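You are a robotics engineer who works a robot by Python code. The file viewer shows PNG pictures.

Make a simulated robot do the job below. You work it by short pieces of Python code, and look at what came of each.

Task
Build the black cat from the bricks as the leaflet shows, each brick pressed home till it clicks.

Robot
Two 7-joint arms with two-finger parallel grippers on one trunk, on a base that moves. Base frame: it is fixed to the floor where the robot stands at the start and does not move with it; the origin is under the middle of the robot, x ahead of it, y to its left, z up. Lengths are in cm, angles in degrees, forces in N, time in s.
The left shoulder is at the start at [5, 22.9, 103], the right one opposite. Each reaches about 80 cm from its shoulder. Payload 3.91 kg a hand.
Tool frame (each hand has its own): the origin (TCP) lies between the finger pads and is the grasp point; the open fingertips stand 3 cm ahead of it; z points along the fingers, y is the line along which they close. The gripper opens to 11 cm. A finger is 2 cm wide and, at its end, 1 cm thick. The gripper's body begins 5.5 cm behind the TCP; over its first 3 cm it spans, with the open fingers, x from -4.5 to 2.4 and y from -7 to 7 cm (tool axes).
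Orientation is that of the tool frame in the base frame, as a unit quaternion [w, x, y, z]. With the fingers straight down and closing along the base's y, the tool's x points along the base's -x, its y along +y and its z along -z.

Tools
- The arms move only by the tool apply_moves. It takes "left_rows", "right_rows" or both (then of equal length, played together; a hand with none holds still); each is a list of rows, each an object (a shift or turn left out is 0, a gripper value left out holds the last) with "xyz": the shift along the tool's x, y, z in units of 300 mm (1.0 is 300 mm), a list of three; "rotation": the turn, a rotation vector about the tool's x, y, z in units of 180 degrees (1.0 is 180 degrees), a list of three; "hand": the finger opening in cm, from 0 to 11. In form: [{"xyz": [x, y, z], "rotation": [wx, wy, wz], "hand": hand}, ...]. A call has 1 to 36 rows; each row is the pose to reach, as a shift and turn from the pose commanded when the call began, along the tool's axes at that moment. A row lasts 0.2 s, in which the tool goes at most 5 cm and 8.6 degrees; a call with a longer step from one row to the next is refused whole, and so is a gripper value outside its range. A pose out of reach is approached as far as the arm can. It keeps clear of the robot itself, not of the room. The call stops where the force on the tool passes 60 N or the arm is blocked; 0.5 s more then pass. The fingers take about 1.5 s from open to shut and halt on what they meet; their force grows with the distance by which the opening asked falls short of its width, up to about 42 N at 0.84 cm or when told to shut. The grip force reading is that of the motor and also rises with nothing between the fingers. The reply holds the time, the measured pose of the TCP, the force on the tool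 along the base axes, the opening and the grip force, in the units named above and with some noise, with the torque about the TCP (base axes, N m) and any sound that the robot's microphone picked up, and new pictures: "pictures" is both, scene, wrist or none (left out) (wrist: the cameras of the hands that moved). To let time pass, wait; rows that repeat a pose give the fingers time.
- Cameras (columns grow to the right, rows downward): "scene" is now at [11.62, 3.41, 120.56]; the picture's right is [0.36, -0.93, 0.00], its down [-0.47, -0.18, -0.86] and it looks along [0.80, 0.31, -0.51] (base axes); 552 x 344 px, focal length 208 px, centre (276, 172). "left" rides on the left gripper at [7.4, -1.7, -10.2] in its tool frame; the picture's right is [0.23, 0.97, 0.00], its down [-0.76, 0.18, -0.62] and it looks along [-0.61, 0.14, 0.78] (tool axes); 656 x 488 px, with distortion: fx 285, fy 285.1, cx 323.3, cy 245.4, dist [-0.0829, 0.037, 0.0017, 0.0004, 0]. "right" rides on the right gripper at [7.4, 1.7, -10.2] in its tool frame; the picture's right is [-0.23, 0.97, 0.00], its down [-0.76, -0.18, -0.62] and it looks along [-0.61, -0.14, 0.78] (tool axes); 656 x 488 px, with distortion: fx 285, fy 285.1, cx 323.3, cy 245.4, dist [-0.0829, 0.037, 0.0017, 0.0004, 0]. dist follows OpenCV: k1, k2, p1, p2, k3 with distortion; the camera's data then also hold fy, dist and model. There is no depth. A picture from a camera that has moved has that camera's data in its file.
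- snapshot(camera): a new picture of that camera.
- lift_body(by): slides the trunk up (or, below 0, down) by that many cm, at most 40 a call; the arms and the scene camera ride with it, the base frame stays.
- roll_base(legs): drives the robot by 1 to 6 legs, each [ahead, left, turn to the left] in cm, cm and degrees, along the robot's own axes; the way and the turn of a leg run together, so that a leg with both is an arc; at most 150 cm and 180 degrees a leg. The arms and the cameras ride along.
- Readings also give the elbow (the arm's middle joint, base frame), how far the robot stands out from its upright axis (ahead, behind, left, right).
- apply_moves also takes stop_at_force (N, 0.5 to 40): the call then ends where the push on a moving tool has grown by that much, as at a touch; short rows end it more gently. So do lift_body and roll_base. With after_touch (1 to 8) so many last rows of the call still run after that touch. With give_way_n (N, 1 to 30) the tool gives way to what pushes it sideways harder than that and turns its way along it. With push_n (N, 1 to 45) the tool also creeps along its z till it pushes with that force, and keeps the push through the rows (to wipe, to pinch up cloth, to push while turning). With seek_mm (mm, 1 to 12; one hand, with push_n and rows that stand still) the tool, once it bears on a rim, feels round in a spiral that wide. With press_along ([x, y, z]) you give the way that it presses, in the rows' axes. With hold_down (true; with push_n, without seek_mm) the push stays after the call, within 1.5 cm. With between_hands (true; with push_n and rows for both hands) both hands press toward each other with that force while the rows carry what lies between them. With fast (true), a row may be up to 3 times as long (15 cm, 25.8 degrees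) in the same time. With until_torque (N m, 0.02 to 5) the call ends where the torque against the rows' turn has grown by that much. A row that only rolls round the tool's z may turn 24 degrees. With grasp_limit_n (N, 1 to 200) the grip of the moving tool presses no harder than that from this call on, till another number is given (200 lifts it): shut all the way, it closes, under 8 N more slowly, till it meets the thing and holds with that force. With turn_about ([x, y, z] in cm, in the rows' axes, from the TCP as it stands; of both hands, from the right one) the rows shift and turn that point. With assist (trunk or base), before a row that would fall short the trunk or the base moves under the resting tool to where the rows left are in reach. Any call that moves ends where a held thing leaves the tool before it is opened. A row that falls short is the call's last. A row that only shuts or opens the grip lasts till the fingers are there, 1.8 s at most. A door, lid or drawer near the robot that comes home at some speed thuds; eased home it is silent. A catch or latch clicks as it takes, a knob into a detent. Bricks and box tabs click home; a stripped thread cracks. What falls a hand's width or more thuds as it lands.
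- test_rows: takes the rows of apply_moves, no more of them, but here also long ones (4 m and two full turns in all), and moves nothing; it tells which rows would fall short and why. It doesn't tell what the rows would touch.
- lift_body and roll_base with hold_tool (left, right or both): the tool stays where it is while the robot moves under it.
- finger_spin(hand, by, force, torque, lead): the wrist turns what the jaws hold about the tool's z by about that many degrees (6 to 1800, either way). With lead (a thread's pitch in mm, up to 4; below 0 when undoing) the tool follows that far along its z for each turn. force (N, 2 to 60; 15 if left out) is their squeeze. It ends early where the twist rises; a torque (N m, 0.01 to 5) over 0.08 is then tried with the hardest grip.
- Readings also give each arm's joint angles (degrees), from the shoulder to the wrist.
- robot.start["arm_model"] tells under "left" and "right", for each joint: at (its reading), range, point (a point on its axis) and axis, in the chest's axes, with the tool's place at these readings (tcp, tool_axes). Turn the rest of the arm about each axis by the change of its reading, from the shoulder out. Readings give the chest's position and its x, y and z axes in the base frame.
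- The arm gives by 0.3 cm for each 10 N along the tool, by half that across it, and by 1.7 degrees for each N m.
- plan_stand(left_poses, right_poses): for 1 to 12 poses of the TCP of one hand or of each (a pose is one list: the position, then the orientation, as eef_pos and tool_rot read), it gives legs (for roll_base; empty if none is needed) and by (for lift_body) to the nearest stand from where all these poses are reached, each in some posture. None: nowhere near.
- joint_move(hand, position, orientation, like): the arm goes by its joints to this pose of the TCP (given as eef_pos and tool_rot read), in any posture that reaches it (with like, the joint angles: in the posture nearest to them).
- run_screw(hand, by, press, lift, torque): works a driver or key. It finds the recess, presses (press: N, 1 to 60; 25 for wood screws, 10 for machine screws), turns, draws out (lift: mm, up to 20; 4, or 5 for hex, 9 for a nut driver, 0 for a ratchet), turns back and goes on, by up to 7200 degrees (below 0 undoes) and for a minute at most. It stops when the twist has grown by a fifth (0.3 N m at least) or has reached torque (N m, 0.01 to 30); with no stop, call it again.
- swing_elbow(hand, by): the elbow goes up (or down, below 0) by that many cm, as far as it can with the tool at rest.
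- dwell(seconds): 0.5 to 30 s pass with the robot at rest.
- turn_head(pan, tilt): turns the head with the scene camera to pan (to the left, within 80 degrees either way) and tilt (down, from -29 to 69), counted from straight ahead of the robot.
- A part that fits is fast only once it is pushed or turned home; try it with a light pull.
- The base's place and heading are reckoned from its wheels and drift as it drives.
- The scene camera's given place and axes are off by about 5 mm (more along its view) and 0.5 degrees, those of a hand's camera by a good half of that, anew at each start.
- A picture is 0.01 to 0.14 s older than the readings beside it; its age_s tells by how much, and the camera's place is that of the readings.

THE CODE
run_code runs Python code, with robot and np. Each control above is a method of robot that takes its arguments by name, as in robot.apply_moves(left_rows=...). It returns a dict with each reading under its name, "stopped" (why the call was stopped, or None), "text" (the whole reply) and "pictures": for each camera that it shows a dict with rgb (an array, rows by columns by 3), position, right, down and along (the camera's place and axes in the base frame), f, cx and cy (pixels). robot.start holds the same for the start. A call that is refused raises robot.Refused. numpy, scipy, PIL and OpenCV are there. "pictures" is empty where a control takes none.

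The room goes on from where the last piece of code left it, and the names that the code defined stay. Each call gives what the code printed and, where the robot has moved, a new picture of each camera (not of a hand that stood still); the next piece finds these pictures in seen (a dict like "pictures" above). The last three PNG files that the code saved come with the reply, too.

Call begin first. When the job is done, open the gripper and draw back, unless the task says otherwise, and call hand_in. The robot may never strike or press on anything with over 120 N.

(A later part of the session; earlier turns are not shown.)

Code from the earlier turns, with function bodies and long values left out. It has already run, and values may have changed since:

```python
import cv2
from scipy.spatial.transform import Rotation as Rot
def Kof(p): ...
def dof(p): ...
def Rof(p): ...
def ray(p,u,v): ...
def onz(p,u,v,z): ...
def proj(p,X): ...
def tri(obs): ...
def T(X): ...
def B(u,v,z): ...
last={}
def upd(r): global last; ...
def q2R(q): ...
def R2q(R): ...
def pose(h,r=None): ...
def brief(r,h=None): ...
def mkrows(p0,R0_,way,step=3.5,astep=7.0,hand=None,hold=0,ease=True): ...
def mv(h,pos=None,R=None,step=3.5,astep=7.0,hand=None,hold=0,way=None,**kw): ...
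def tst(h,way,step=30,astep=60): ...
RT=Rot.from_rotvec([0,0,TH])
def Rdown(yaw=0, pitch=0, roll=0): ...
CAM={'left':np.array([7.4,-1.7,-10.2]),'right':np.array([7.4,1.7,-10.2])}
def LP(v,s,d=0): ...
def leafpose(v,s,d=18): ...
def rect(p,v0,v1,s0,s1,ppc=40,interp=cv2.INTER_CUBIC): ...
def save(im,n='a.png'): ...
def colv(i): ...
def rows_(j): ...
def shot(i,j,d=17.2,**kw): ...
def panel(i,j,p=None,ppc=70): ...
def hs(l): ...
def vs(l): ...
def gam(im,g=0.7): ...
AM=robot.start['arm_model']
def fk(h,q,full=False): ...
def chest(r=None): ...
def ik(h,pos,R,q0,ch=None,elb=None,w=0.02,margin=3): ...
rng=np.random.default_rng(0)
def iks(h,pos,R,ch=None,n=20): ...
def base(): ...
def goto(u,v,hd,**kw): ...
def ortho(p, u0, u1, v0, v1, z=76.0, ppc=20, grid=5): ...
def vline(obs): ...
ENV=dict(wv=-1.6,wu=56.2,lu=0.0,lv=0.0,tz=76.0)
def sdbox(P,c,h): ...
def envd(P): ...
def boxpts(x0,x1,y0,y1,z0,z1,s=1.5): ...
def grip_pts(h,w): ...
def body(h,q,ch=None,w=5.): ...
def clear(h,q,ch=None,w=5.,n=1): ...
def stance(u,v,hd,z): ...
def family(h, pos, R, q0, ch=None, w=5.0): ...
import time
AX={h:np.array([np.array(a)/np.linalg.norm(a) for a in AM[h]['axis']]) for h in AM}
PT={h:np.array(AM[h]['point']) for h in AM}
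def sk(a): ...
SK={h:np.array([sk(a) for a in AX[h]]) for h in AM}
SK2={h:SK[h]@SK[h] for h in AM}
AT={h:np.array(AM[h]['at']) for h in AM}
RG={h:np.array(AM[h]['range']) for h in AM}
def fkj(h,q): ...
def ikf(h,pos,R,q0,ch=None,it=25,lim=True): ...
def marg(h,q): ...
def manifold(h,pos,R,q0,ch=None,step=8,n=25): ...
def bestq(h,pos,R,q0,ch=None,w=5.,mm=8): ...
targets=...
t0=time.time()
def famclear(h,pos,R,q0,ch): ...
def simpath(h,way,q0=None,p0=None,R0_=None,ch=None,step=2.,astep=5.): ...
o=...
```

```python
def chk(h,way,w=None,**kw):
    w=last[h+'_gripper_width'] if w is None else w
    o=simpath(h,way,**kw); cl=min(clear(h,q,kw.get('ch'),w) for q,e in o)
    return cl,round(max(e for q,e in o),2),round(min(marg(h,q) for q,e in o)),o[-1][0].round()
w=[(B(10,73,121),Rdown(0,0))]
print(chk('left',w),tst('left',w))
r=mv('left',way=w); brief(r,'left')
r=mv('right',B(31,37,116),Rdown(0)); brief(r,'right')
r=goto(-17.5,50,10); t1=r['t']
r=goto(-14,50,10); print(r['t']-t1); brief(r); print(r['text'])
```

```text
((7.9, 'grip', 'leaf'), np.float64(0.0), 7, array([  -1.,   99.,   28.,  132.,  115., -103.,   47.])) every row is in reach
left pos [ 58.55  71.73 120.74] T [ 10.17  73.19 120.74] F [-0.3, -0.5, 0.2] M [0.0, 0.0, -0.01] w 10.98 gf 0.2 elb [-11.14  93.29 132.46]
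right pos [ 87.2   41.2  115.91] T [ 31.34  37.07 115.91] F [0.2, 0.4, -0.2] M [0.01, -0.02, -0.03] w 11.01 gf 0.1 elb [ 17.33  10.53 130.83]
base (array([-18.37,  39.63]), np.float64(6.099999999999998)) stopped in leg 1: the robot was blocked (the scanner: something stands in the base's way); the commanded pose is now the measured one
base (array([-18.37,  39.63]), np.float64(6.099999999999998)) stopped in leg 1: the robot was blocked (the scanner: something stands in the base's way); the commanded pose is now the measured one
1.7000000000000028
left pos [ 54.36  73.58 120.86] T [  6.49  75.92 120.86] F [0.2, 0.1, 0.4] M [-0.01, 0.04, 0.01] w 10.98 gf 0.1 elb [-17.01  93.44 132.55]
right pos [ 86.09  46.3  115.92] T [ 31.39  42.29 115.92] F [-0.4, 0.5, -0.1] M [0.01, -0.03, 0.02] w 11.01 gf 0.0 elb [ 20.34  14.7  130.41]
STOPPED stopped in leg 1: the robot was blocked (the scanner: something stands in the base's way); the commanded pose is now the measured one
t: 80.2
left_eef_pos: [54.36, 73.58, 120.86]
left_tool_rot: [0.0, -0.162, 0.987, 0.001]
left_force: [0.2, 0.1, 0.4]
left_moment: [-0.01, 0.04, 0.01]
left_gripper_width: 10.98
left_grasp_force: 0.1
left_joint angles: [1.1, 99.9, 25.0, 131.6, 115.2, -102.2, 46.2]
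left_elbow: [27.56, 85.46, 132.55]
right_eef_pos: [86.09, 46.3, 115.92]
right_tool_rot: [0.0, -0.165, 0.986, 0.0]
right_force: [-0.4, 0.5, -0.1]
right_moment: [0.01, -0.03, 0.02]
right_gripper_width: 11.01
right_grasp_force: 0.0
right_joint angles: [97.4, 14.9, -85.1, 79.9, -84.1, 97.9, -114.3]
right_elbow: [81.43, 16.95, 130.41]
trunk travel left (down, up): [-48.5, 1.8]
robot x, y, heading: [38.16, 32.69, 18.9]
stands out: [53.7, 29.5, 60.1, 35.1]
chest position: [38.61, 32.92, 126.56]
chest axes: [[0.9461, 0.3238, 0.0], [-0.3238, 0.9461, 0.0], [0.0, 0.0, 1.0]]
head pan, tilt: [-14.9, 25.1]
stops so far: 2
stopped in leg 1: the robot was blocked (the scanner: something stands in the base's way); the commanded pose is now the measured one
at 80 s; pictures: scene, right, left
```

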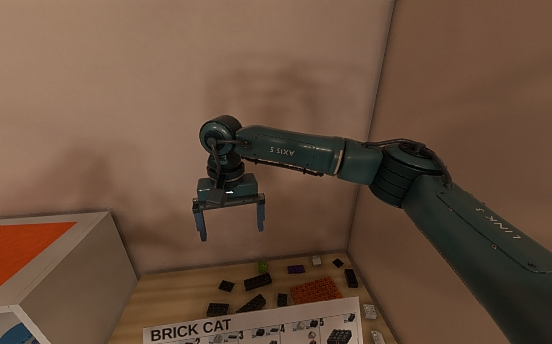

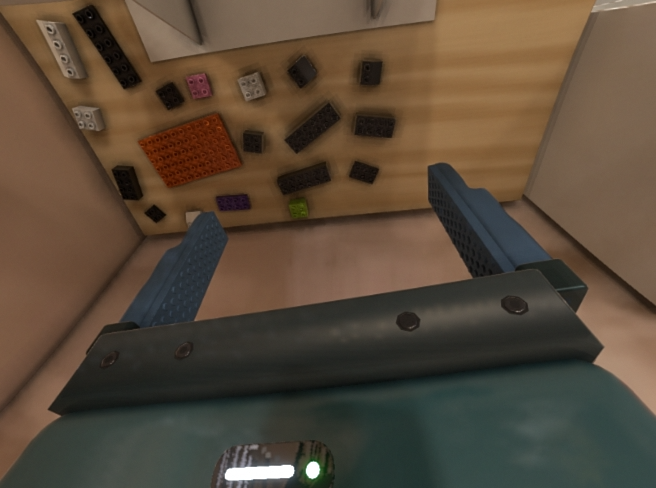

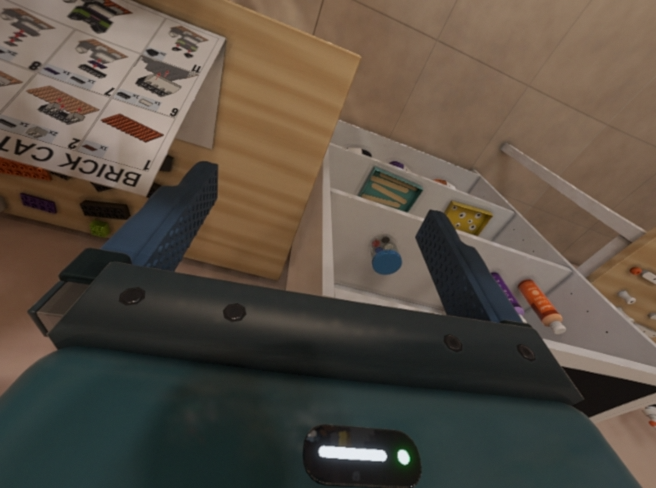

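```python
def branches(h,pos,R,ch,n=14):
    seenq=[];res=[]
    for i in range(n):
        q,e=ikf(h,pos,R,rng.uniform(RG[h][:,0]*0.8,RG[h][:,1]*0.8),ch,60)
        if e>0.2 or any(np.abs(q-s).max()<20 for s in seenq): continue
        m=manifold(h,pos,R,q,ch,step=15,n=16); seenq+=m
        for q in m:
            cl=[a for a in clear(h,q,ch,5,n=40) if a[1] in('upper','elbow','fore')][0]
            res.append((min(cl[0],6)+min(marg(h,q),30)/6,cl,int(marg(h,q)),q.round()))
    res.sort(key=lambda a:-a[0]); return res
for h,st in [('left',(-24,32,-90,127)),('left',(-27,32,-70,127)),('right',(-17,48,0,127)),('right',(-24,35,90,127))]:
    ch=stance(*st);print(h,st,'shoulder',T(ch[0]+ch[1]@AM[h]['point'][1]))
    for k,(u,v,z,y) in targets.items():
        if k in('plate','top8'): continue
        b=branches(h,B(u,v,z),Rdown(y),ch)
        print('  ',k,b[0][1:] if b else None, sum(1 for a in b if a[1][0]>2 and a[2]>5),len(b))
```

```text
left (-24, 32, -90, 127) shoulder [ -1.1  27.  127. ]
   plate-82 ((9.5, 'upper', 'prop1'), 33, array([  44.,   92., -114.,   79.,  121.,  -24.,  -26.])) 27 59
   top ((12.6, 'upper', 'prop1'), 32, array([ -2., 115., -75.,  96., -33.,  22., 136.])) 45 71
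   corner ((6.1, 'upper', 'prop1'), 42, array([ -4.,  68., -21.,  44.,  92., -57.,   2.])) 22 44
   wall ((5.7, 'fore', 'rwall'), 37, array([  51.,   85., -109.,   89.,   87.,  -32.,    6.])) 29 57
   pink ((4.1, 'fore', 'leaf'), 33, array([   2.,   95.,  -85.,  102., -130.,   10., -139.])) 25 66
   w ((5.0, 'fore', 'leaf'), 33, array([  18.,   96., -114.,  100.,  122.,    7.,  -35.])) 29 54
   ear1 ((4.2, 'fore', 'leaf'), 33, array([137.,  89., 109.,  97., 104.,  25.,  16.])) 14 35
   ear2 ((5.3, 'fore', 'leaf'), 34, array([ -19.,   81., -112.,   84.,   96.,   41.,   -8.])) 14 35
   p23 ((5.8, 'fore', 'bwall'), 32, array([ -27.,   70., -108.,   34.,   63.,   52.,  118.])) 28 50
   green ((5.3, 'fore', 'bwall'), 22, array([  13.,   83., -125.,   52., -142.,  -37.,  -28.])) 18 39
   wslope ((3.6, 'fore', 'leaf'), 32, array([  58.,   81., -115.,  100.,   67.,  -37.,   23.])) 31 75
   front ((6.1, 'fore', 'leaf'), 20, array([-24.,  -0.,  18., 118.,   7., -95., -16.])) 12 37
left (-27, 32, -70, 127) shoulder [ -3.77  35.13 127.  ]
   plate-82 ((9.2, 'upper', 'prop1'), 36, array([  61.,   70., -110.,   64.,  104.,  -44.,  -22.])) 23 53
   top ((11.6, 'upper', 'prop2'), 33, array([  84.,   86., -114.,   84.,   93.,  -60.,  -15.])) 50 69
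   corner None 0 0
   wall ((4.5, 'fore', 'leaf'), 33, array([  67.,   59., -113.,   71.,   92.,  -45.,   -6.])) 24 48
   pink ((3.5, 'fore', 'leaf'), 37, array([  55.,   81., -109.,   93.,   77.,  -37.,   -1.])) 11 45
   w ((4.2, 'fore', 'leaf'), 30, array([  54.,   89., -117.,   95.,   80.,  -28.,   -8.])) 22 69
   ear1 ((3.7, 'fore', 'leaf'), 34, array([-31.,  96., -49.,  96.,  84.,  -9.,  20.])) 36 105
   ear2 ((4.8, 'fore', 'leaf'), 38, array([-27.,  95., -69.,  88.,  42.,  10.,  25.])) 26 57
   p23 ((5.5, 'upper', 'prop2'), 33, array([-27.,  68.,  -8.,  35., 110., -53., -15.])) 20 51
   green ((5.3, 'fore', 'bwall'), 40, array([  2.,  71., -36.,  42., 103., -53.,  25.])) 16 38
   wslope ((1.4, 'fore', 'leaf'), 28, array([  71.,   55., -119.,   84.,   81.,  -45.,    7.])) 2 26
   front ((6.1, 'fore', 'leaf'), 17, array([ -6.,   6.,  -1., 104.,   6., -98., -18.])) 9 29
right (-17, 48, 0, 127) shoulder [-12.   25.1 127. ]
   plate-82 ((3.8, 'fore', 'leaf'), 31, array([  70.,   26., -116.,   42.,  105.,  -54.,   97.])) 20 65
   top ((5.2, 'fore', 'leaf'), 23, array([  52.,   33.,  -50.,   65., -125.,   91.,  -77.])) 19 40
   corner None 0 0
   wall ((4.6, 'fore', 'leaf'), 31, array([ 24.,  32., -17.,  65.,  36., -83.,  90.])) 8 40
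   pink ((-0.8, 'fore', 'leaf'), 29, array([  72.,   38., -118.,   78.,  -99.,   49.,  -42.])) 0 34
   w ((-0.1, 'fore', 'leaf'), 34, array([  69.,   27., -113.,   74., -102.,   54.,  -35.])) 0 31
   ear1 ((0.3, 'fore', 'leaf'), 27, array([  72.,   15., -119.,   71.,   82.,  -53.,  124.])) 0 18
   ear2 ((0.8, 'fore', 'leaf'), 18, array([  70.,   -4., -121.,   52.,  -89.,   55.,  -24.])) 0 25
   p23 None 0 0
   green None 0 0
   wslope ((3.7, 'fore', 'rwall'), 30, array([  4.,  38.,  -7.,  84.,  38., -85., 101.])) 14 69
   front ((6.0, 'fore', 'rwall'), 31, array([-27.,  35.,   7., 109.,  34., -83.,  96.])) 12 42
right (-24, 35, 90, 127) shoulder [ -1.1  40.  127. ]
   plate-82 ((11.1, 'fore', 'leaf'), 37, array([ 132.,  100.,  102.,   65., -111.,  -40.,   16.])) 24 54
   top ((13.0, 'upper', 'prop2'), 31, array([ 139.,   82.,   81.,   85., -102.,  -52.,    9.])) 14 40
   corner None 0 0
   wall ((5.0, 'fore', 'leaf'), 35, array([119., 112., 109.,  67., -99., -43.,   3.])) 17 28
   pink ((4.1, 'fore', 'leaf'), 34, array([136.,  93., 104.,  93., -80., -30., -12.])) 14 37
   w ((5.0, 'fore', 'leaf'), 32, array([137.,  86., 115.,  98., -76., -19., -13.])) 21 61
   ear1 ((4.2, 'fore', 'leaf'), 33, array([  24.,   97., -113.,  102.,   16.,   -6., -138.])) 24 51
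   ear2 ((5.4, 'fore', 'leaf'), 33, array([  43.,   94., -113.,   97., -101.,   20.,   15.])) 26 57
   p23 ((5.8, 'fore', 'bwall'), 34, array([-32.,  80., -29.,  54., 129., -39.,  54.])) 39 73
   green ((5.3, 'fore', 'bwall'), 10, array([-55.,  51.,  35.,  54.,  87., -56.,  26.])) 3 23
   wslope ((1.7, 'fore', 'leaf'), 30, array([113., 116., 116.,  78., -88., -43.,  -9.])) 13 34
   front ((3.2, 'fore', 'leaf'), 23, array([111., 123., 120.,  98., -67., -46., -53.])) 4 18
at 80 s; pictures: none, as the robot has not moved
```

```python
r=goto(-46,48,6.1); brief(r)
def rel(x,y,z):
    c,Rc=chest(); return c+Rc@np.array([x,y,z],float)
hd=base()[1]
w=[(rel(24,-30,-30),Rdown(hd))]
print(chk('right',w),tst('right',w))
```

```text
base (array([-46.43,  48.68]), np.float64(5.5)) None
left pos [ 25.03  75.64 120.93] T [-21.65  84.43 120.93] F [0.4, -1.3, 0.3] M [-0.02, 0.0, 0.01] w 10.98 gf 0.0 elb [-44.73 102.   132.69]
right pos [ 56.51  47.94 115.99] T [  2.91  50.44 115.99] F [0.3, 0.6, 0.8] M [-0.02, 0.01, -0.03] w 11.01 gf 0.0 elb [ -8.54  22.89 130.54]
((10.2, 'elbow', 'rwall'), np.float64(0.19), 1, array([  73.,   87., -103.,  143., -115.,   73., -120.])) every row is in reach
at 82 s; pictures: scene, right, left
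```

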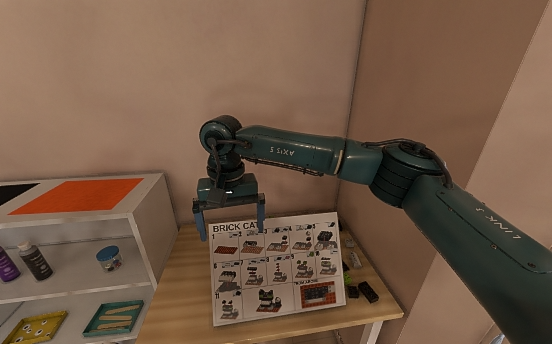

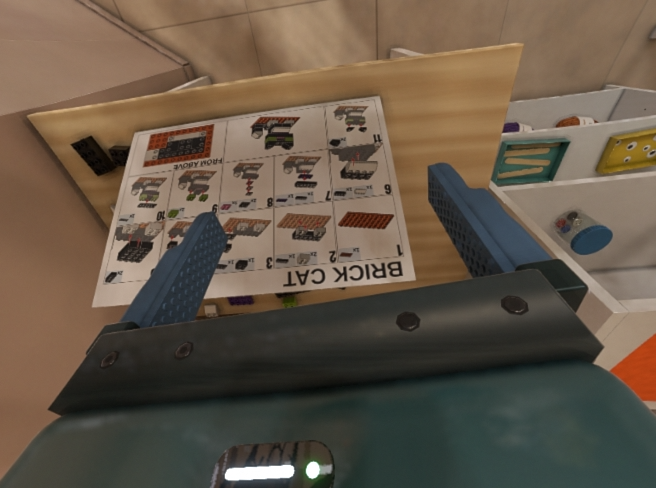

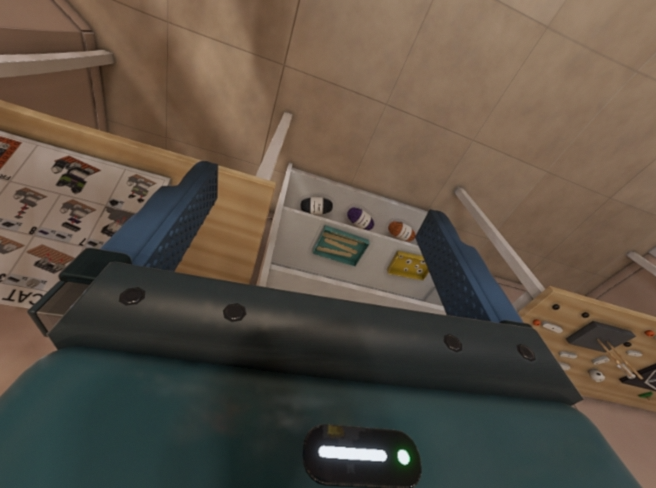

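```python
w=[(rel(36,-24,-25),Rdown(hd,20)),(rel(24,-32,-52),Rdown(hd,30))]
print(chk('right',w),tst('right',w))
r=mv('right',way=w,hand=4); brief(r,'right'); print(r['right_joint angles'],r['stands out'])
```

```text
((10.2, 'elbow', 'rwall'), np.float64(1.49), 1, array([ -41.,   16.,    6.,  111., -163.,   41., -171.])) right hand would fall short: row 3 (row 3: joint 5 at its end (1 is at the shoulder); short by 15.0 cm and 5.0 degrees; another posture of the arm reaches the last pose; with assist the robot looks for a place from which the rows are in reach)
right pos [46.35 17.63 88.11] T [-13.72  23.13  88.11] F [-0.2, -0.4, -0.3] M [0.01, -0.02, -0.01] w 4.04 gf 0.0 elb [-29.63  -2.72 119.38]
[44.6, 75.4, -96.2, 133.1, -163.5, 58.6, -97.5] [32.9, 29.5, 60.1, 58.6]
at 86 s; pictures: scene, right
```

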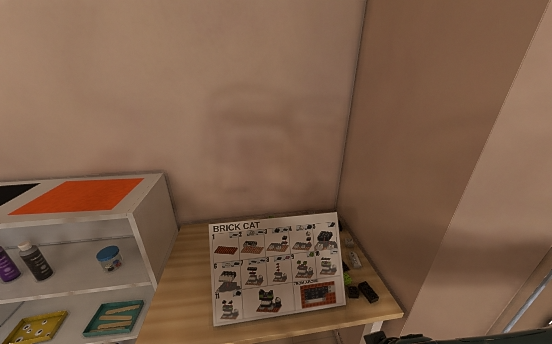

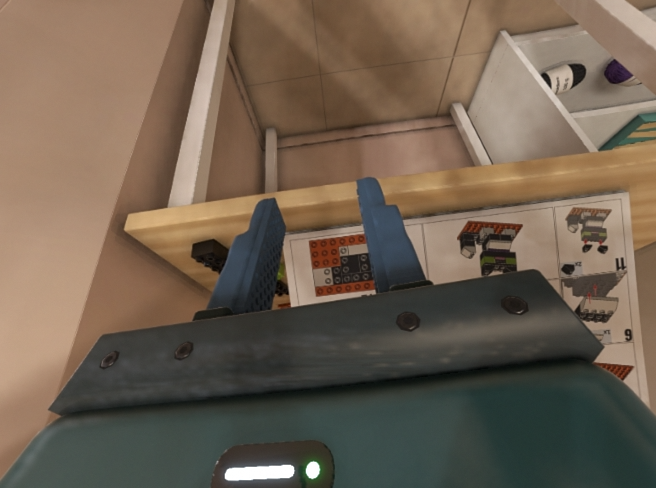

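```python
(bu,bv),hd=base()
for h_ in np.arange(hd,-95,-12):
    ch=stance(bu,bv,h_,126.5); print(round(h_),clear('left',last['left_joint angles'],ch,11),clear('right',last['right_joint angles'],ch,4))
r=upd(robot.roll_base(legs=[[0,0,-45]])); print(base(),r['stopped'])
r=upd(robot.turn_head(pan=-80,tilt=35))
```

```text
6 (46.0, 'grip', 'leaf') (16.6, 'elbow', 'rwall')
-6 (39.3, 'grip', 'leaf') (21.9, 'grip', 'rwall')
-18 (33.4, 'grip', 'shelf') (25.5, 'grip', 'rwall')
-30 (27.2, 'grip', 'leaf') (30.9, 'grip', 'rwall')
-42 (23.1, 'grip', 'leaf') (36.8, 'grip', 'rwall')
-54 (22.0, 'grip', 'prop2') (42.7, 'grip', 'rwall')
-66 (23.2, 'grip', 'leaf') (49.6, 'grip', 'rwall')
-78 (19.9, 'elbow', 'prop2') (57.2, 'grip', 'rwall')
-90 (17.3, 'grip', 'rwall') (65.2, 'grip', 'rwall')
(array([-47.07,  48.45]), np.float64(-39.7)) None
at 90 s; pictures: scene, right, left
```

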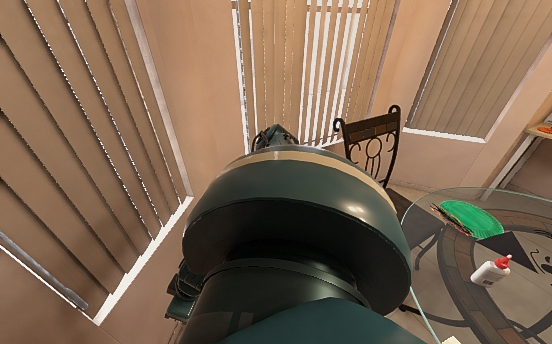

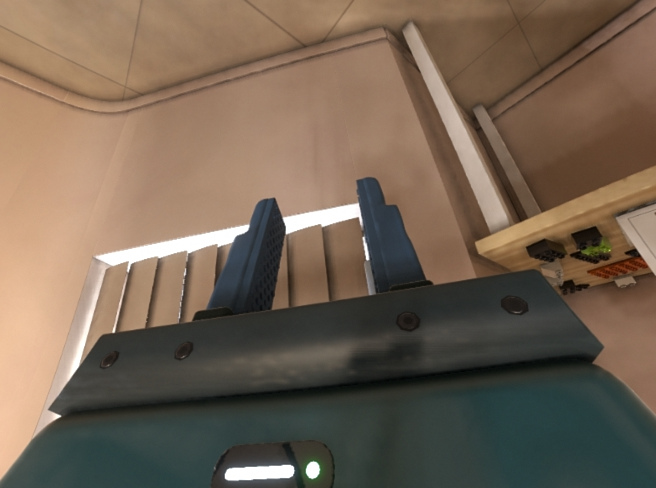

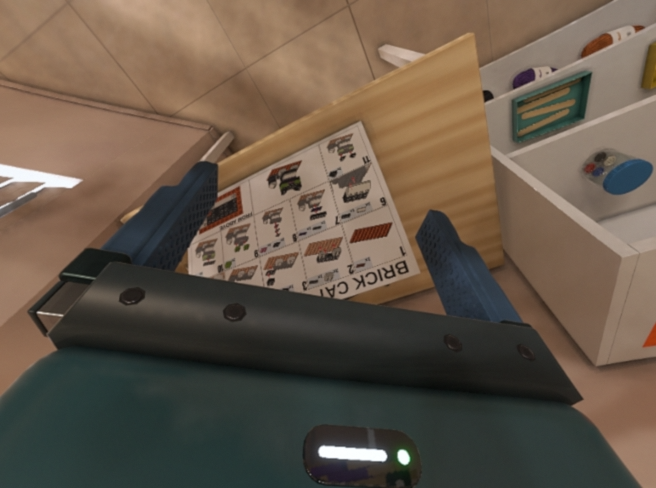

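```python
Sx=seen['scene']
for uv in [(403,215),(410,290),(435,335),(430,195)]: print(T(onz(Sx,*uv,75)))
print(T(onz(Sx,337,120,100)),T(onz(Sx,400,200,45)))
brief(last)
```

```text
[-129.31   10.66   75.  ]
[-101.59   31.54   75.  ]
[-96.29  42.    75.  ]
[-153.24    9.03   75.  ]
[-134.4   -42.14  100.  ] [-175.81  -11.29   45.  ]
left pos [ 49.04  52.   120.77] T [ -3.48  56.05 120.77] F [-0.8, 0.0, 0.2] M [0.03, 0.01, 0.05] w 10.98 gf 0.1 elb [ -7.1   85.32 132.77]
right pos [22.91 -3.74 87.96] T [-41.31   7.49  87.96] F [0.3, -0.3, 0.0] M [-0.01, -0.02, 0.01] w 4.04 gf 0.0 elb [-70.97   0.47 119.41]
at 90 s; pictures: none, as the robot has not moved
```

```python
r=upd(robot.roll_base(legs=[[0,0,-90-base()[1]]])); print(base(),r['stopped']); brief(r)
r=upd(robot.turn_head(pan=75,tilt=45))
print(last['left_joint angles'])
ch=stance(-24,32,-90,127)
for q in manifold('left',B(38.7,19,90),Rdown(0),[10,70,-40,70,100,-50,0],ch,step=15,n=12):
    c,Rc=ch; print(q.round(),T(c+Rc@fkj('left',q)[2][3]),clear('left',q,ch),np.linalg.svd(fkj('left',q)[3])[1][-1].round(1))
```

```text
(array([-46.18,  48.57]), np.float64(-89.89999999999999)) None
left pos [ 47.61  15.15 120.86] T [-13.04  20.44 120.86] F [0.0, 0.7, 0.0] M [0.03, 0.02, 0.0] w 10.98 gf 0.0 elb [  6.69  41.82 132.92]
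right pos [-11.87  -0.68  87.85] T [-74.55  18.18  87.85] F [0.0, -0.1, 0.1] M [-0.01, -0.02, -0.01] w 4.04 gf 0.1 elb [-98.7   36.6  119.93]
[1.0, 99.7, 24.9, 131.8, 115.0, -102.1, 46.3]
[ 119.  132. -128.   94.   69.  -77.   61.] [ 22.95  43.54 116.37] (7.5, 'elbow', 'leaf') 12.9
[ 110.  127. -128.   94.   76.  -69.   64.] [ 24.5   43.13 119.97] (7.9, 'grip', 'leaf') 12.0
[  99.  123. -126.   94.   82.  -62.   65.] [ 25.8   42.09 123.32] (7.9, 'grip', 'leaf') 11.0
[  89.  119. -124.   94.   88.  -55.   66.] [ 26.82  40.6  126.23] (7.9, 'grip', 'leaf') 10.0
[  77.  116. -120.   94.   93.  -49.   66.] [ 27.56  38.86 128.64] (7.9, 'grip', 'leaf') 9.1
[  66.  113. -114.   94.   99.  -43.   65.] [ 28.07  37.06 130.57] (7.9, 'grip', 'leaf') 8.3
[  55.  112. -108.   94.  104.  -39.   63.] [ 28.4   35.27 132.1 ] (7.9, 'grip', 'leaf') 7.6
[  43.  111. -102.   94.  110.  -35.   61.] [ 28.6   33.52 133.32] (7.9, 'grip', 'leaf') 7.0
[ 32. 110. -95.  94. 116. -31.  58.] [ 28.71  31.83 134.3 ] (7.9, 'grip', 'leaf') 6.5
[ 22. 110. -89.  94. 123. -28.  55.] [ 28.73  30.16 135.08] (7.9, 'grip', 'leaf') 6.1
[ 12. 110. -83.  94. 130. -25.  50.] [ 28.68  28.54 135.7 ] (7.9, 'grip', 'leaf') 5.9
[  3. 111. -77.  94. 138. -22.  44.] [ 28.58  26.97 136.17] (7.9, 'grip', 'leaf') 5.9
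[ -6. 112. -72.  94. 147. -21.  37.] [ 28.43  25.48 136.51] (7.9, 'grip', 'leaf') 6.2
[-13. 112. -69.  94. 157. -19.  30.] [ 28.25  24.07 136.74] (7.9, 'grip', 'leaf') 6.5
at 96 s; pictures: scene, right, left
```

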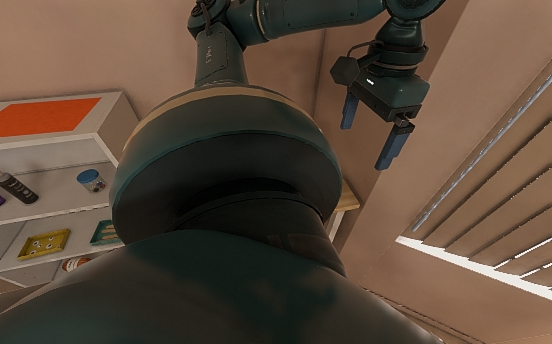

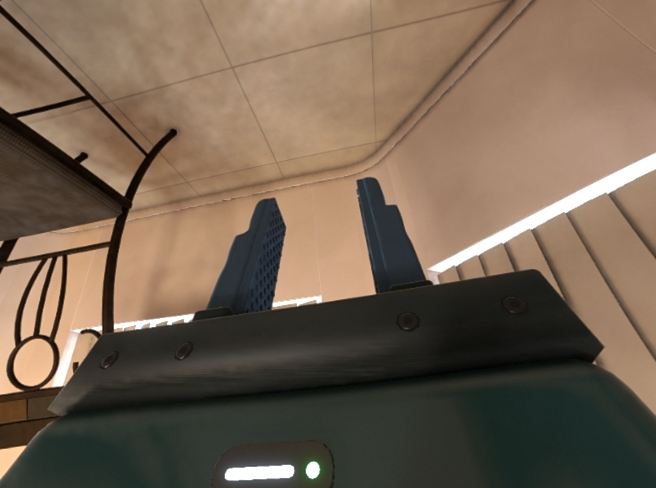

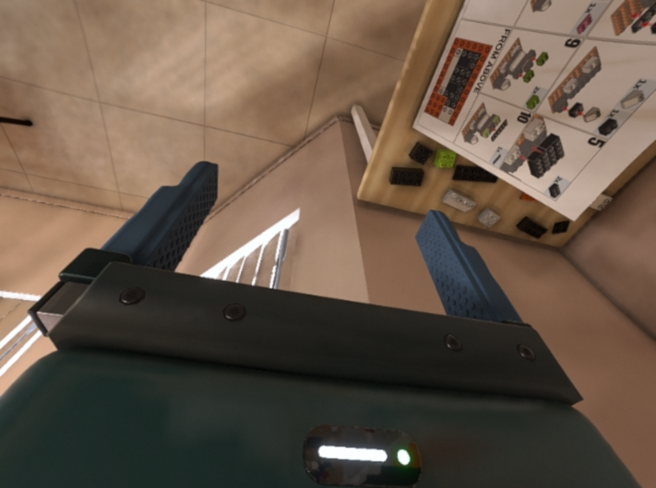

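```python
w=[(B(14,36,116),Rdown(-82))]
print(chk('left',w),tst('left',w))
r=mv('left',way=w); brief(r,'left'); print(r['left_joint angles'])
r=goto(-31,34,-90); brief(r,'left'); print(r['t'])
```

```text
((9.9, 'grip', 'leaf'), np.float64(0.01), 4, array([ 66., 136., -70., 108., 107., -87., -17.])) every row is in reach
left pos [ 70.58  36.44 116.09] T [ 14.08  36.11 116.09] F [0.0, -0.7, 0.2] M [0.0, -0.01, -0.02] w 10.98 gf 0.0 elb [ -0.91  61.91 137.55]
[61.6, 137.0, -69.0, 107.6, 109.7, -84.7, -18.5]
base (array([-31.39,  34.25]), np.float64(-89.5)) None
left pos [ 88.47  26.1  116.05] T [ 29.23  22.06 116.05] F [0.4, -1.0, 0.0] M [-0.02, 0.02, 0.0] w 10.98 gf 0.0 elb [ 14.22  48.27 137.36]
101.0
at 101 s; pictures: scene, right, left
```

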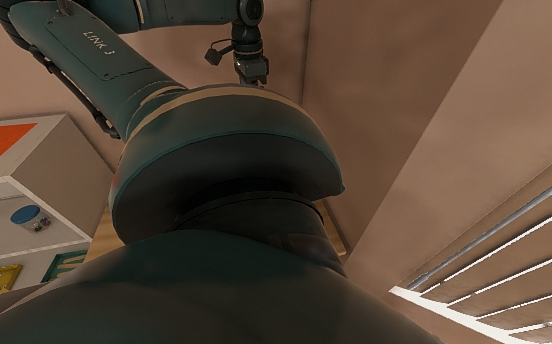

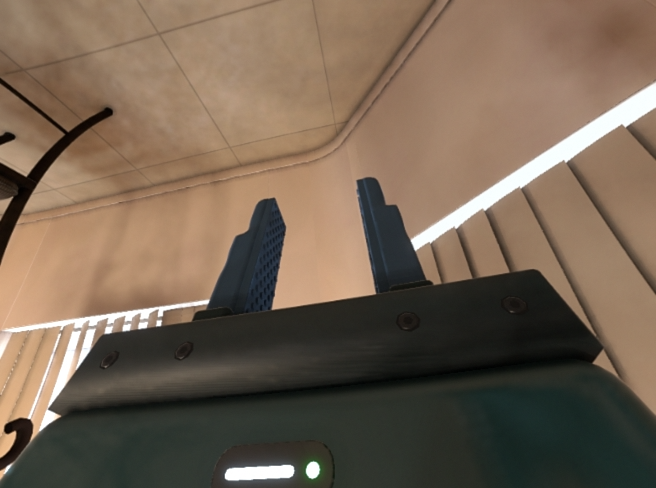

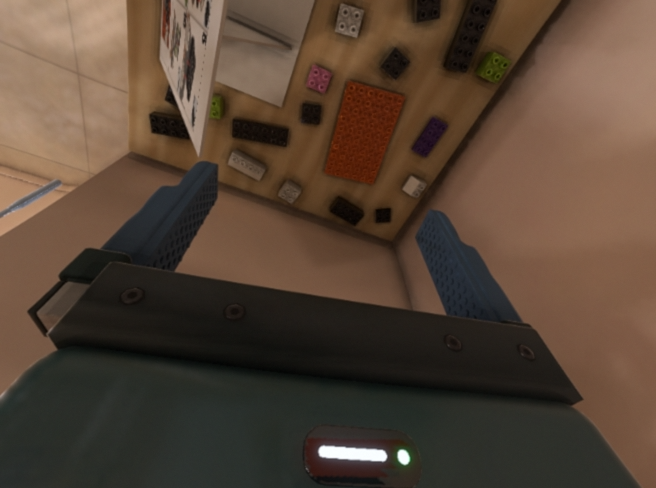

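```python
r=goto(-26,33,-89.5); brief(r,'left'); print(r['t'])
r=mv('left',B(36,24,112),Rdown(-90),pictures='wrist',hold=2); brief(r,'left'); print(r['left_joint angles'])
L5=r['pictures']['left']
save(ortho(L5,-3,60,-6,45,76,20))
```

```text
base (array([-25.73,  32.86]), np.float64(-89.8)) None
left pos [ 94.15  25.94 116.08] T [ 34.74  20.65 116.08] F [0.3, -0.1, 0.1] M [-0.01, -0.01, -0.01] w 10.98 gf 0.2 elb [ 19.46  46.6  136.98]
102.5
left pos [ 94.33  29.53 111.64] T [ 35.71  24.11 111.64] F [-0.6, -0.6, -0.1] M [0.0, -0.02, 0.0] w 10.98 gf 0.2 elb [ 19.21  48.51 135.81]
[65.9, 139.4, -79.7, 108.2, 105.6, -79.0, -31.2]
at 103 s; pictures: scene, right, left, a.png
```

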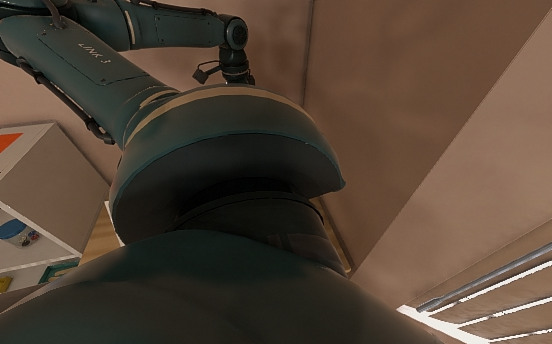

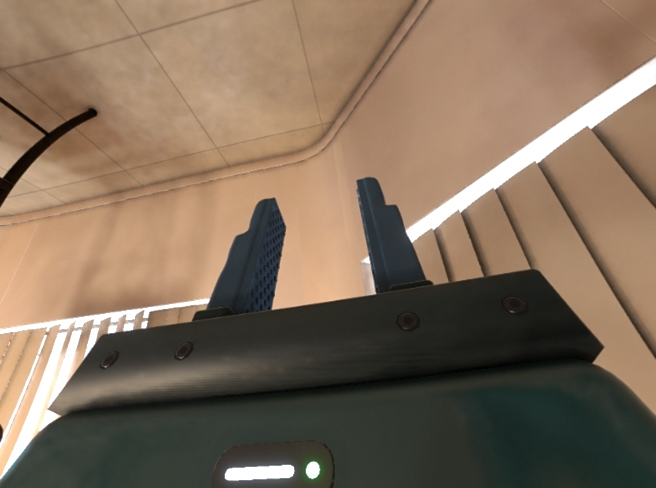

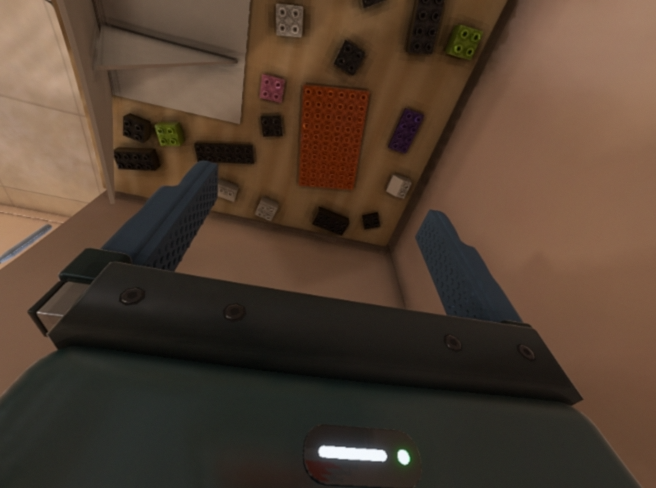

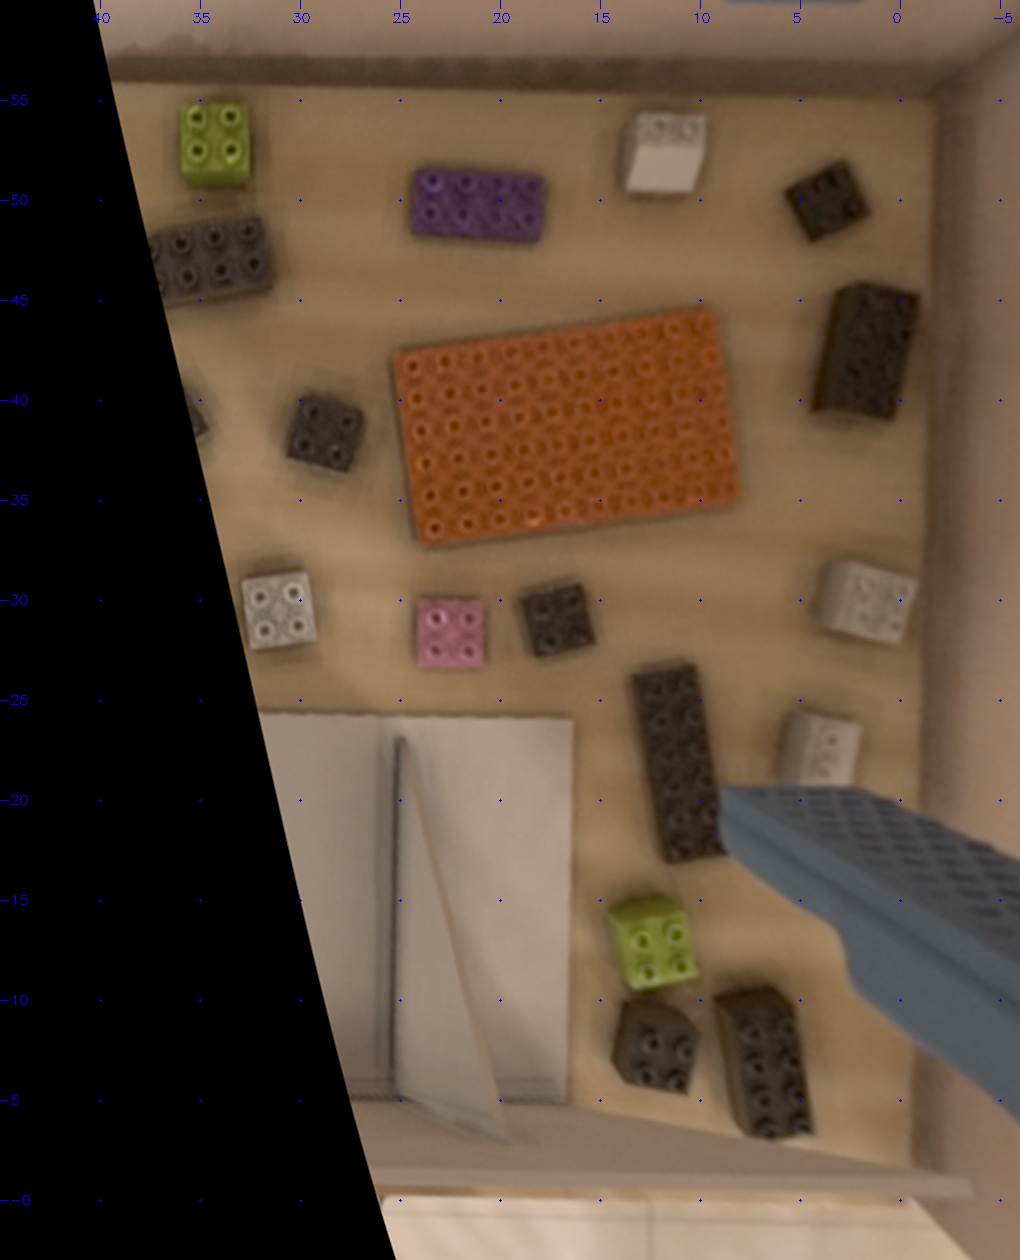

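```python
ENV.update(wv=-2.2,wu=56.2,lv=-0.8,lu=-0.1)
CAL=[]
CMD={}
def campose(p): return np.array(p['position'],float),Rot.from_matrix(Rof(p).T)
def go(pos=None,R=None,way=None,step=3.5,astep=7.0,hand=None,hold=0,mincl=1.0,pictures='wrist',force=False,**kw):
    h='left'
    p0,R0_=CMD.get(h) or pose(h)
    if way is None: way=[(p0 if pos is None else np.array(pos,float),R0_ if R is None else R)]
    wd=max(last[h+'_gripper_width'],hand or 0)
    c=chk(h,way,wd)
    if not force and (c[0][0]<mincl or c[1]>0.3): raise RuntimeError('path check: '+str(c))
    rows=mkrows(p0,R0_,way,step,astep,hand,hold)
    assert len(rows)<=36,len(rows)
    r=upd(robot.apply_moves(left_rows=rows,pictures=pictures,**kw))
    short='out of reach' in r['text']
    if r.get('stopped') or short or 'push_n' in kw or 'give_way_n' in kw:
        CMD[h]=None
        if r.get('stopped'): print('STOPPED',r['stopped'])
        if short: print([l for l in r['text'].split('\n') if 'out of reach' in l])
    else: CMD[h]=(np.array(way[-1][0],float),way[-1][1])
    return r
def st(r=None):
    r=r or last; p,R=pose('left',r)
    print('T',T(p),'F',r['left_force'],'M',r['left_moment'],'w',r['left_gripper_width'],'gf',r['left_grasp_force'],'q',np.round(r['left_joint angles']).astype(int).tolist(),clear('left',r['left_joint angles'],w=r['left_gripper_width']))
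CMD['left']=pose('left')
for (u,v,z,y) in [(38.7,14,92,-90),(38.7,14,86,-82),(41,15,88,-45),(43,17,88,8),(36,14,88,-130),(35,17,88,-172)]:
    r=go(B(u,v,z),Rdown(y),hold=2); st()
    CAL.append((r['pictures']['left'],pose('left'),CMD['left'],r['left_joint angles'],r['chest position']))
save(vs([hs([gam(c[0]['rgb'][:300]) for c in CAL[i:i+2]]) for i in (0,2,4)]))
```

```text
T [38.89 14.04 92.42] F [-0.9, 0.3, 0.3] M [0.0, -0.01, 0.01] w 10.98 gf 0.1 q [66, 108, -104, 88, 100, -53, -24] (10.3, 'grip', 'bwall')
T [38.76 14.   86.35] F [0.1, 0.1, 0.8] M [0.0, 0.03, -0.01] w 10.98 gf 0.0 q [63, 100, -113, 82, 106, -42, -17] (9.8, 'grip', 'bwall')
T [41.32 15.01 88.46] F [0.6, 0.3, 0.0] M [-0.03, 0.02, -0.03] w 10.98 gf 0.0 q [61, 102, -108, 79, 109, -46, 13] (6.7, 'grip', 'bwall')
T [43.28 16.94 88.36] F [-0.4, -0.6, 0.3] M [-0.02, 0.03, 0.02] w 10.98 gf 0.1 q [56, 102, -107, 74, 117, -45, 58] (7.3, 'grip', 'bwall')
T [36.3  13.93 88.32] F [0.4, 0.7, -0.6] M [0.0, -0.04, -0.01] w 10.98 gf 0.1 q [60, 105, -106, 92, 99, -45, -59] (7.9, 'grip', 'leaf')
T [35.25 17.19 88.42] F [-0.6, 0.0, 0.0] M [0.02, -0.02, -0.04] w 10.98 gf 0.2 q [63, 109, -111, 96, 97, -42, -100] (9.5, 'grip', 'leaf')
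at 116 s; pictures: scene, left, a.png
```

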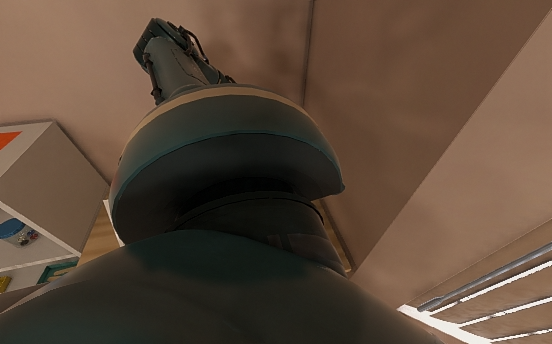

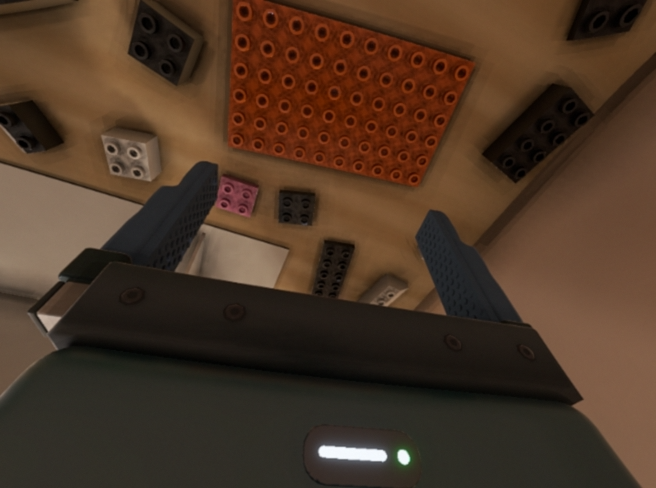

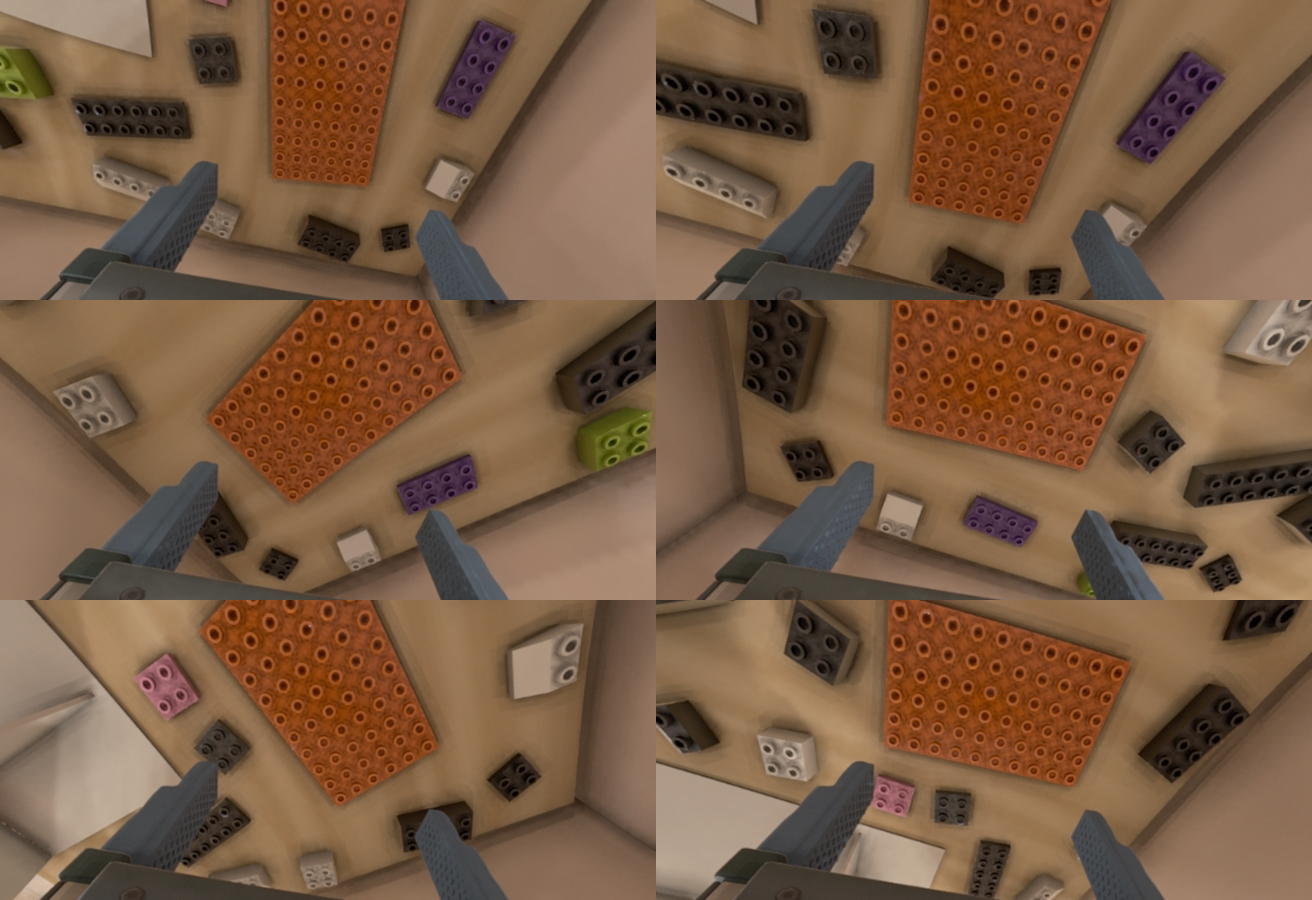

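```python
np.set_printoptions(precision=3,suppress=True,linewidth=170)
for p,(pm,Rm),(pc,Rc_),q,cp in CAL:
    cpos,cR=campose(p)
    print('cam in cmd-tool',Rc_.inv().apply(cpos-pc),'| cam-cmd',T(cpos-Rc_.apply(CAM['left']))-T(pc),'| read-cmd',T(pm)-T(pc),'| rot',np.degrees((Rc_.inv()*cR).as_rotvec()),np.degrees((Rc_.inv()*Rm).as_rotvec()),cp[2],p['age_s'])
cpos,cR=campose(L5); print(T(cpos-Rdown(-90).apply(CAM['left'])))
p=CAL[1][0]; save(gam(cv2.resize(p['rgb'][0:240,160:480],None,fx=4,fy=4,interpolation=cv2.INTER_CUBIC)))
```

```text
cam in cmd-tool [  7.431  -1.682 -10.84 ] | cam-cmd [0.018 0.031 0.64 ] | read-cmd [0.188 0.043 0.42 ] | rot [-32.448 -25.718  73.592] [-0.     0.    -0.274] 126.53 0.025
cam in cmd-tool [  7.263  -1.677 -10.65 ] | cam-cmd [ 0.042 -0.133  0.45 ] | read-cmd [0.055 0.002 0.35 ] | rot [-32.889 -25.561  73.666] [-0.225 -0.124 -0.23 ] 126.53 0.038
cam in cmd-tool [  6.998  -1.607 -10.75 ] | cam-cmd [ 0.35  -0.218  0.55 ] | read-cmd [0.322 0.008 0.46 ] | rot [-32.64  -25.684  73.348] [-0.142 -0.078 -0.404] 126.0 0.033
cam in cmd-tool [  7.045  -1.832 -10.74 ] | cam-cmd [ 0.37  -0.081  0.54 ] | read-cmd [ 0.279 -0.057  0.36 ] | rot [-32.661 -25.473  73.365] [-0.021  0.113 -0.517] 126.0 0.026
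cam in cmd-tool [  7.601  -1.403 -10.76 ] | cam-cmd [ 0.357 -0.036  0.56 ] | read-cmd [ 0.299 -0.066  0.32 ] | rot [-32.738 -25.81   73.838] [-0.196 -0.119  0.028] 125.53 0.028
cam in cmd-tool [  7.716  -1.849 -10.61 ] | cam-cmd [0.292 0.191 0.41 ] | read-cmd [0.254 0.187 0.42 ] | rot [-32.692 -25.748  73.805] [-0.225 -0.041 -0.045] 125.89 0.04
[ 35.787  23.968 111.85 ]
at 116 s; pictures: a.png
```

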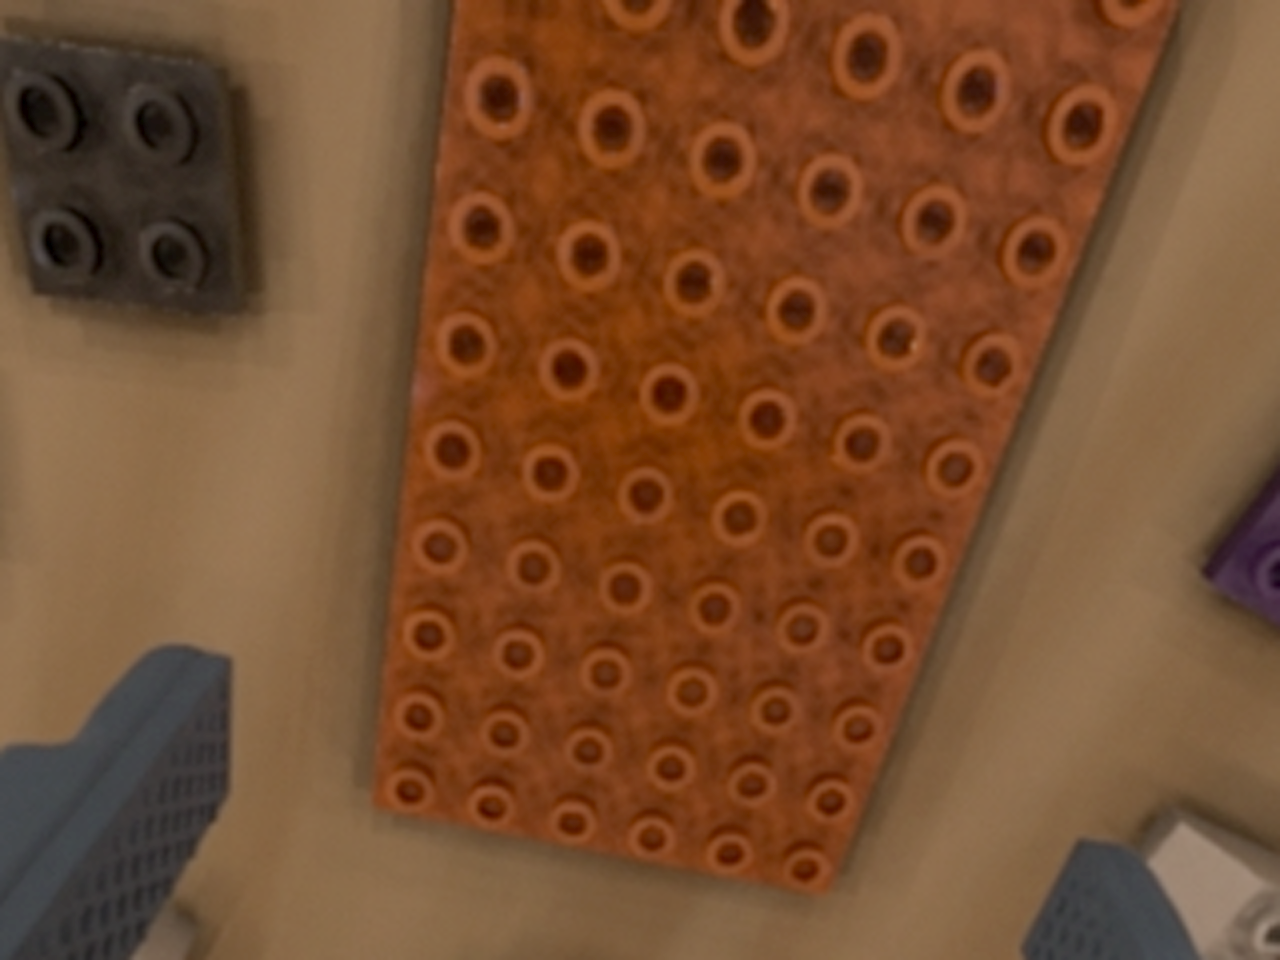

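```python
from scipy import ndimage as ndi
def frameR(yaw):
    # part frame: X to the right (-v), Y to the back (+u), turned by yaw about z
    return RT*Rot.from_euler('z',yaw-90,degrees=True)
def planeimg(p,org,Rf,x0,x1,y0,y1,z,ppc=40):
    xs=x0+np.arange(int(round((x1-x0)*ppc))+1)/ppc; ys=y1-np.arange(int(round((y1-y0)*ppc))+1)/ppc
    XX,YY=np.meshgrid(xs,ys); Pw=org+Rf.apply(np.stack([XX.ravel(),YY.ravel(),np.full(XX.size,z)],1))
    uv=proj(p,Pw).astype(np.float32).reshape(XX.shape+(2,))
    return cv2.remap(p['rgb'],uv[...,0],uv[...,1],cv2.INTER_CUBIC),uv
def ringT(ppc,ri=0.25,ro=0.48,rt=0.56,s=0.045):
    n=int(rt*ppc)+1; y,x=np.mgrid[-n:n+1,-n:n+1]/ppc; r=np.hypot(x,y)
    t=np.where(r<ri,-1.0,np.where(r<ro,1.0,-0.2)); t=ndi.gaussian_filter(t,s*ppc); m=r<=rt
    t=(t-t[m].mean())*m; return (t/np.linalg.norm(t)).astype(np.float32),m.astype(np.float32)
def findstuds(p,org,Rf,pts,z,rad=0.55,ppc=40,thr=0.5):
    pts=np.array(pts); x0,y0=pts.min(0)-1.6; x1,y1=pts.max(0)+1.6
    im,uv=planeimg(p,org,Rf,x0,x1,y0,y1,z,ppc); g=np.log(im.astype(np.float32).mean(2)+8)
    t,m=ringT(ppc); n=m.sum()
    num=cv2.filter2D(g,-1,t); s1=cv2.filter2D(g,-1,m); s2=cv2.filter2D(g*g,-1,m)
    cc=num/np.sqrt(np.maximum(s2-s1*s1/n,1e-4)); out=[]; k=int(rad*ppc)
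    for i,(x,y) in enumerate(pts):
        cx,cy=int(round((x-x0)*ppc)),int(round((y1-y)*ppc)); w=cc[cy-k:cy+k+1,cx-k:cx+k+1]
        a,b=np.unravel_index(w.argmax(),w.shape)
        if w[a,b]<thr or a in(0,2*k) or b in(0,2*k): continue
        dy=(w[a-1,b]-w[a+1,b])/(2*(w[a-1,b]-2*w[a,b]+w[a+1,b])); dx=(w[a,b-1]-w[a,b+1])/(2*(w[a,b-1]-2*w[a,b]+w[a,b+1]))
        xx=x0+(cx-k+b+dx)/ppc; yy=y1-(cy-k+a+dy)/ppc
        px=proj(p,org+Rf.apply([xx,yy,z]))[0]
        if not(12<px[1]<290 and 12<px[0]<644): continue
        out.append((i,px,w[a,b],(xx,yy)))
    return out
GRID=np.array([((i-4.5)*1.6,(j-2.5)*1.6) for i in range(10) for j in range(6)])
DET=[]
for c in CAL:
    p=c[0]; d=findstuds(p,B(38.7,16.7,76),frameR(7.7),GRID,1.0,0.7)
    obj=np.array([list(GRID[a[0]])+[0] for a in d]);px=np.array([a[1] for a in d])
    for it in range(3):
        ok,rv,tv=cv2.solvePnP(obj,px,Kof(p),dof(p),flags=cv2.SOLVEPNP_IPPE); rv,tv=cv2.solvePnPRefineLM(obj,px,Kof(p),dof(p),rv,tv)
        e=np.linalg.norm(cv2.projectPoints(obj,rv,tv,Kof(p),dof(p))[0][:,0]-px,axis=1); k=e<max(0.5,2.5*np.median(e)); obj,px=obj[k],px[k]
    cpos,cR=campose(p); org=cpos+cR.apply(tv[:,0]); Rp=cR*Rot.from_rotvec(rv[:,0])
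    print(len(d),len(obj),e.mean().round(2),T(org),(frameR(0).inv()*Rp).as_euler('zyx',degrees=True),np.mean([a[2] for a in d]).round(2))
    DET.append((obj,px))
```

```text
51 51 0.07 [38.472 17.018 77.273] [ 8.072 -0.328  0.036] 0.89
51 51 0.1 [38.593 16.935 77.274] [ 8.057 -0.133  0.075] 0.88
54 54 0.09 [38.584 17.008 77.184] [ 8.128 -0.258  0.356] 0.88
54 54 0.1 [38.426 17.148 77.17 ] [8.269 0.189 0.368] 0.89
51 51 0.09 [38.62  16.966 77.263] [ 8.196 -0.307 -0.091] 0.9
59 59 0.09 [38.501 16.913 77.133] [ 8.203 -0.113 -0.366] 0.89
at 116 s; pictures: none, as the robot has not moved
```

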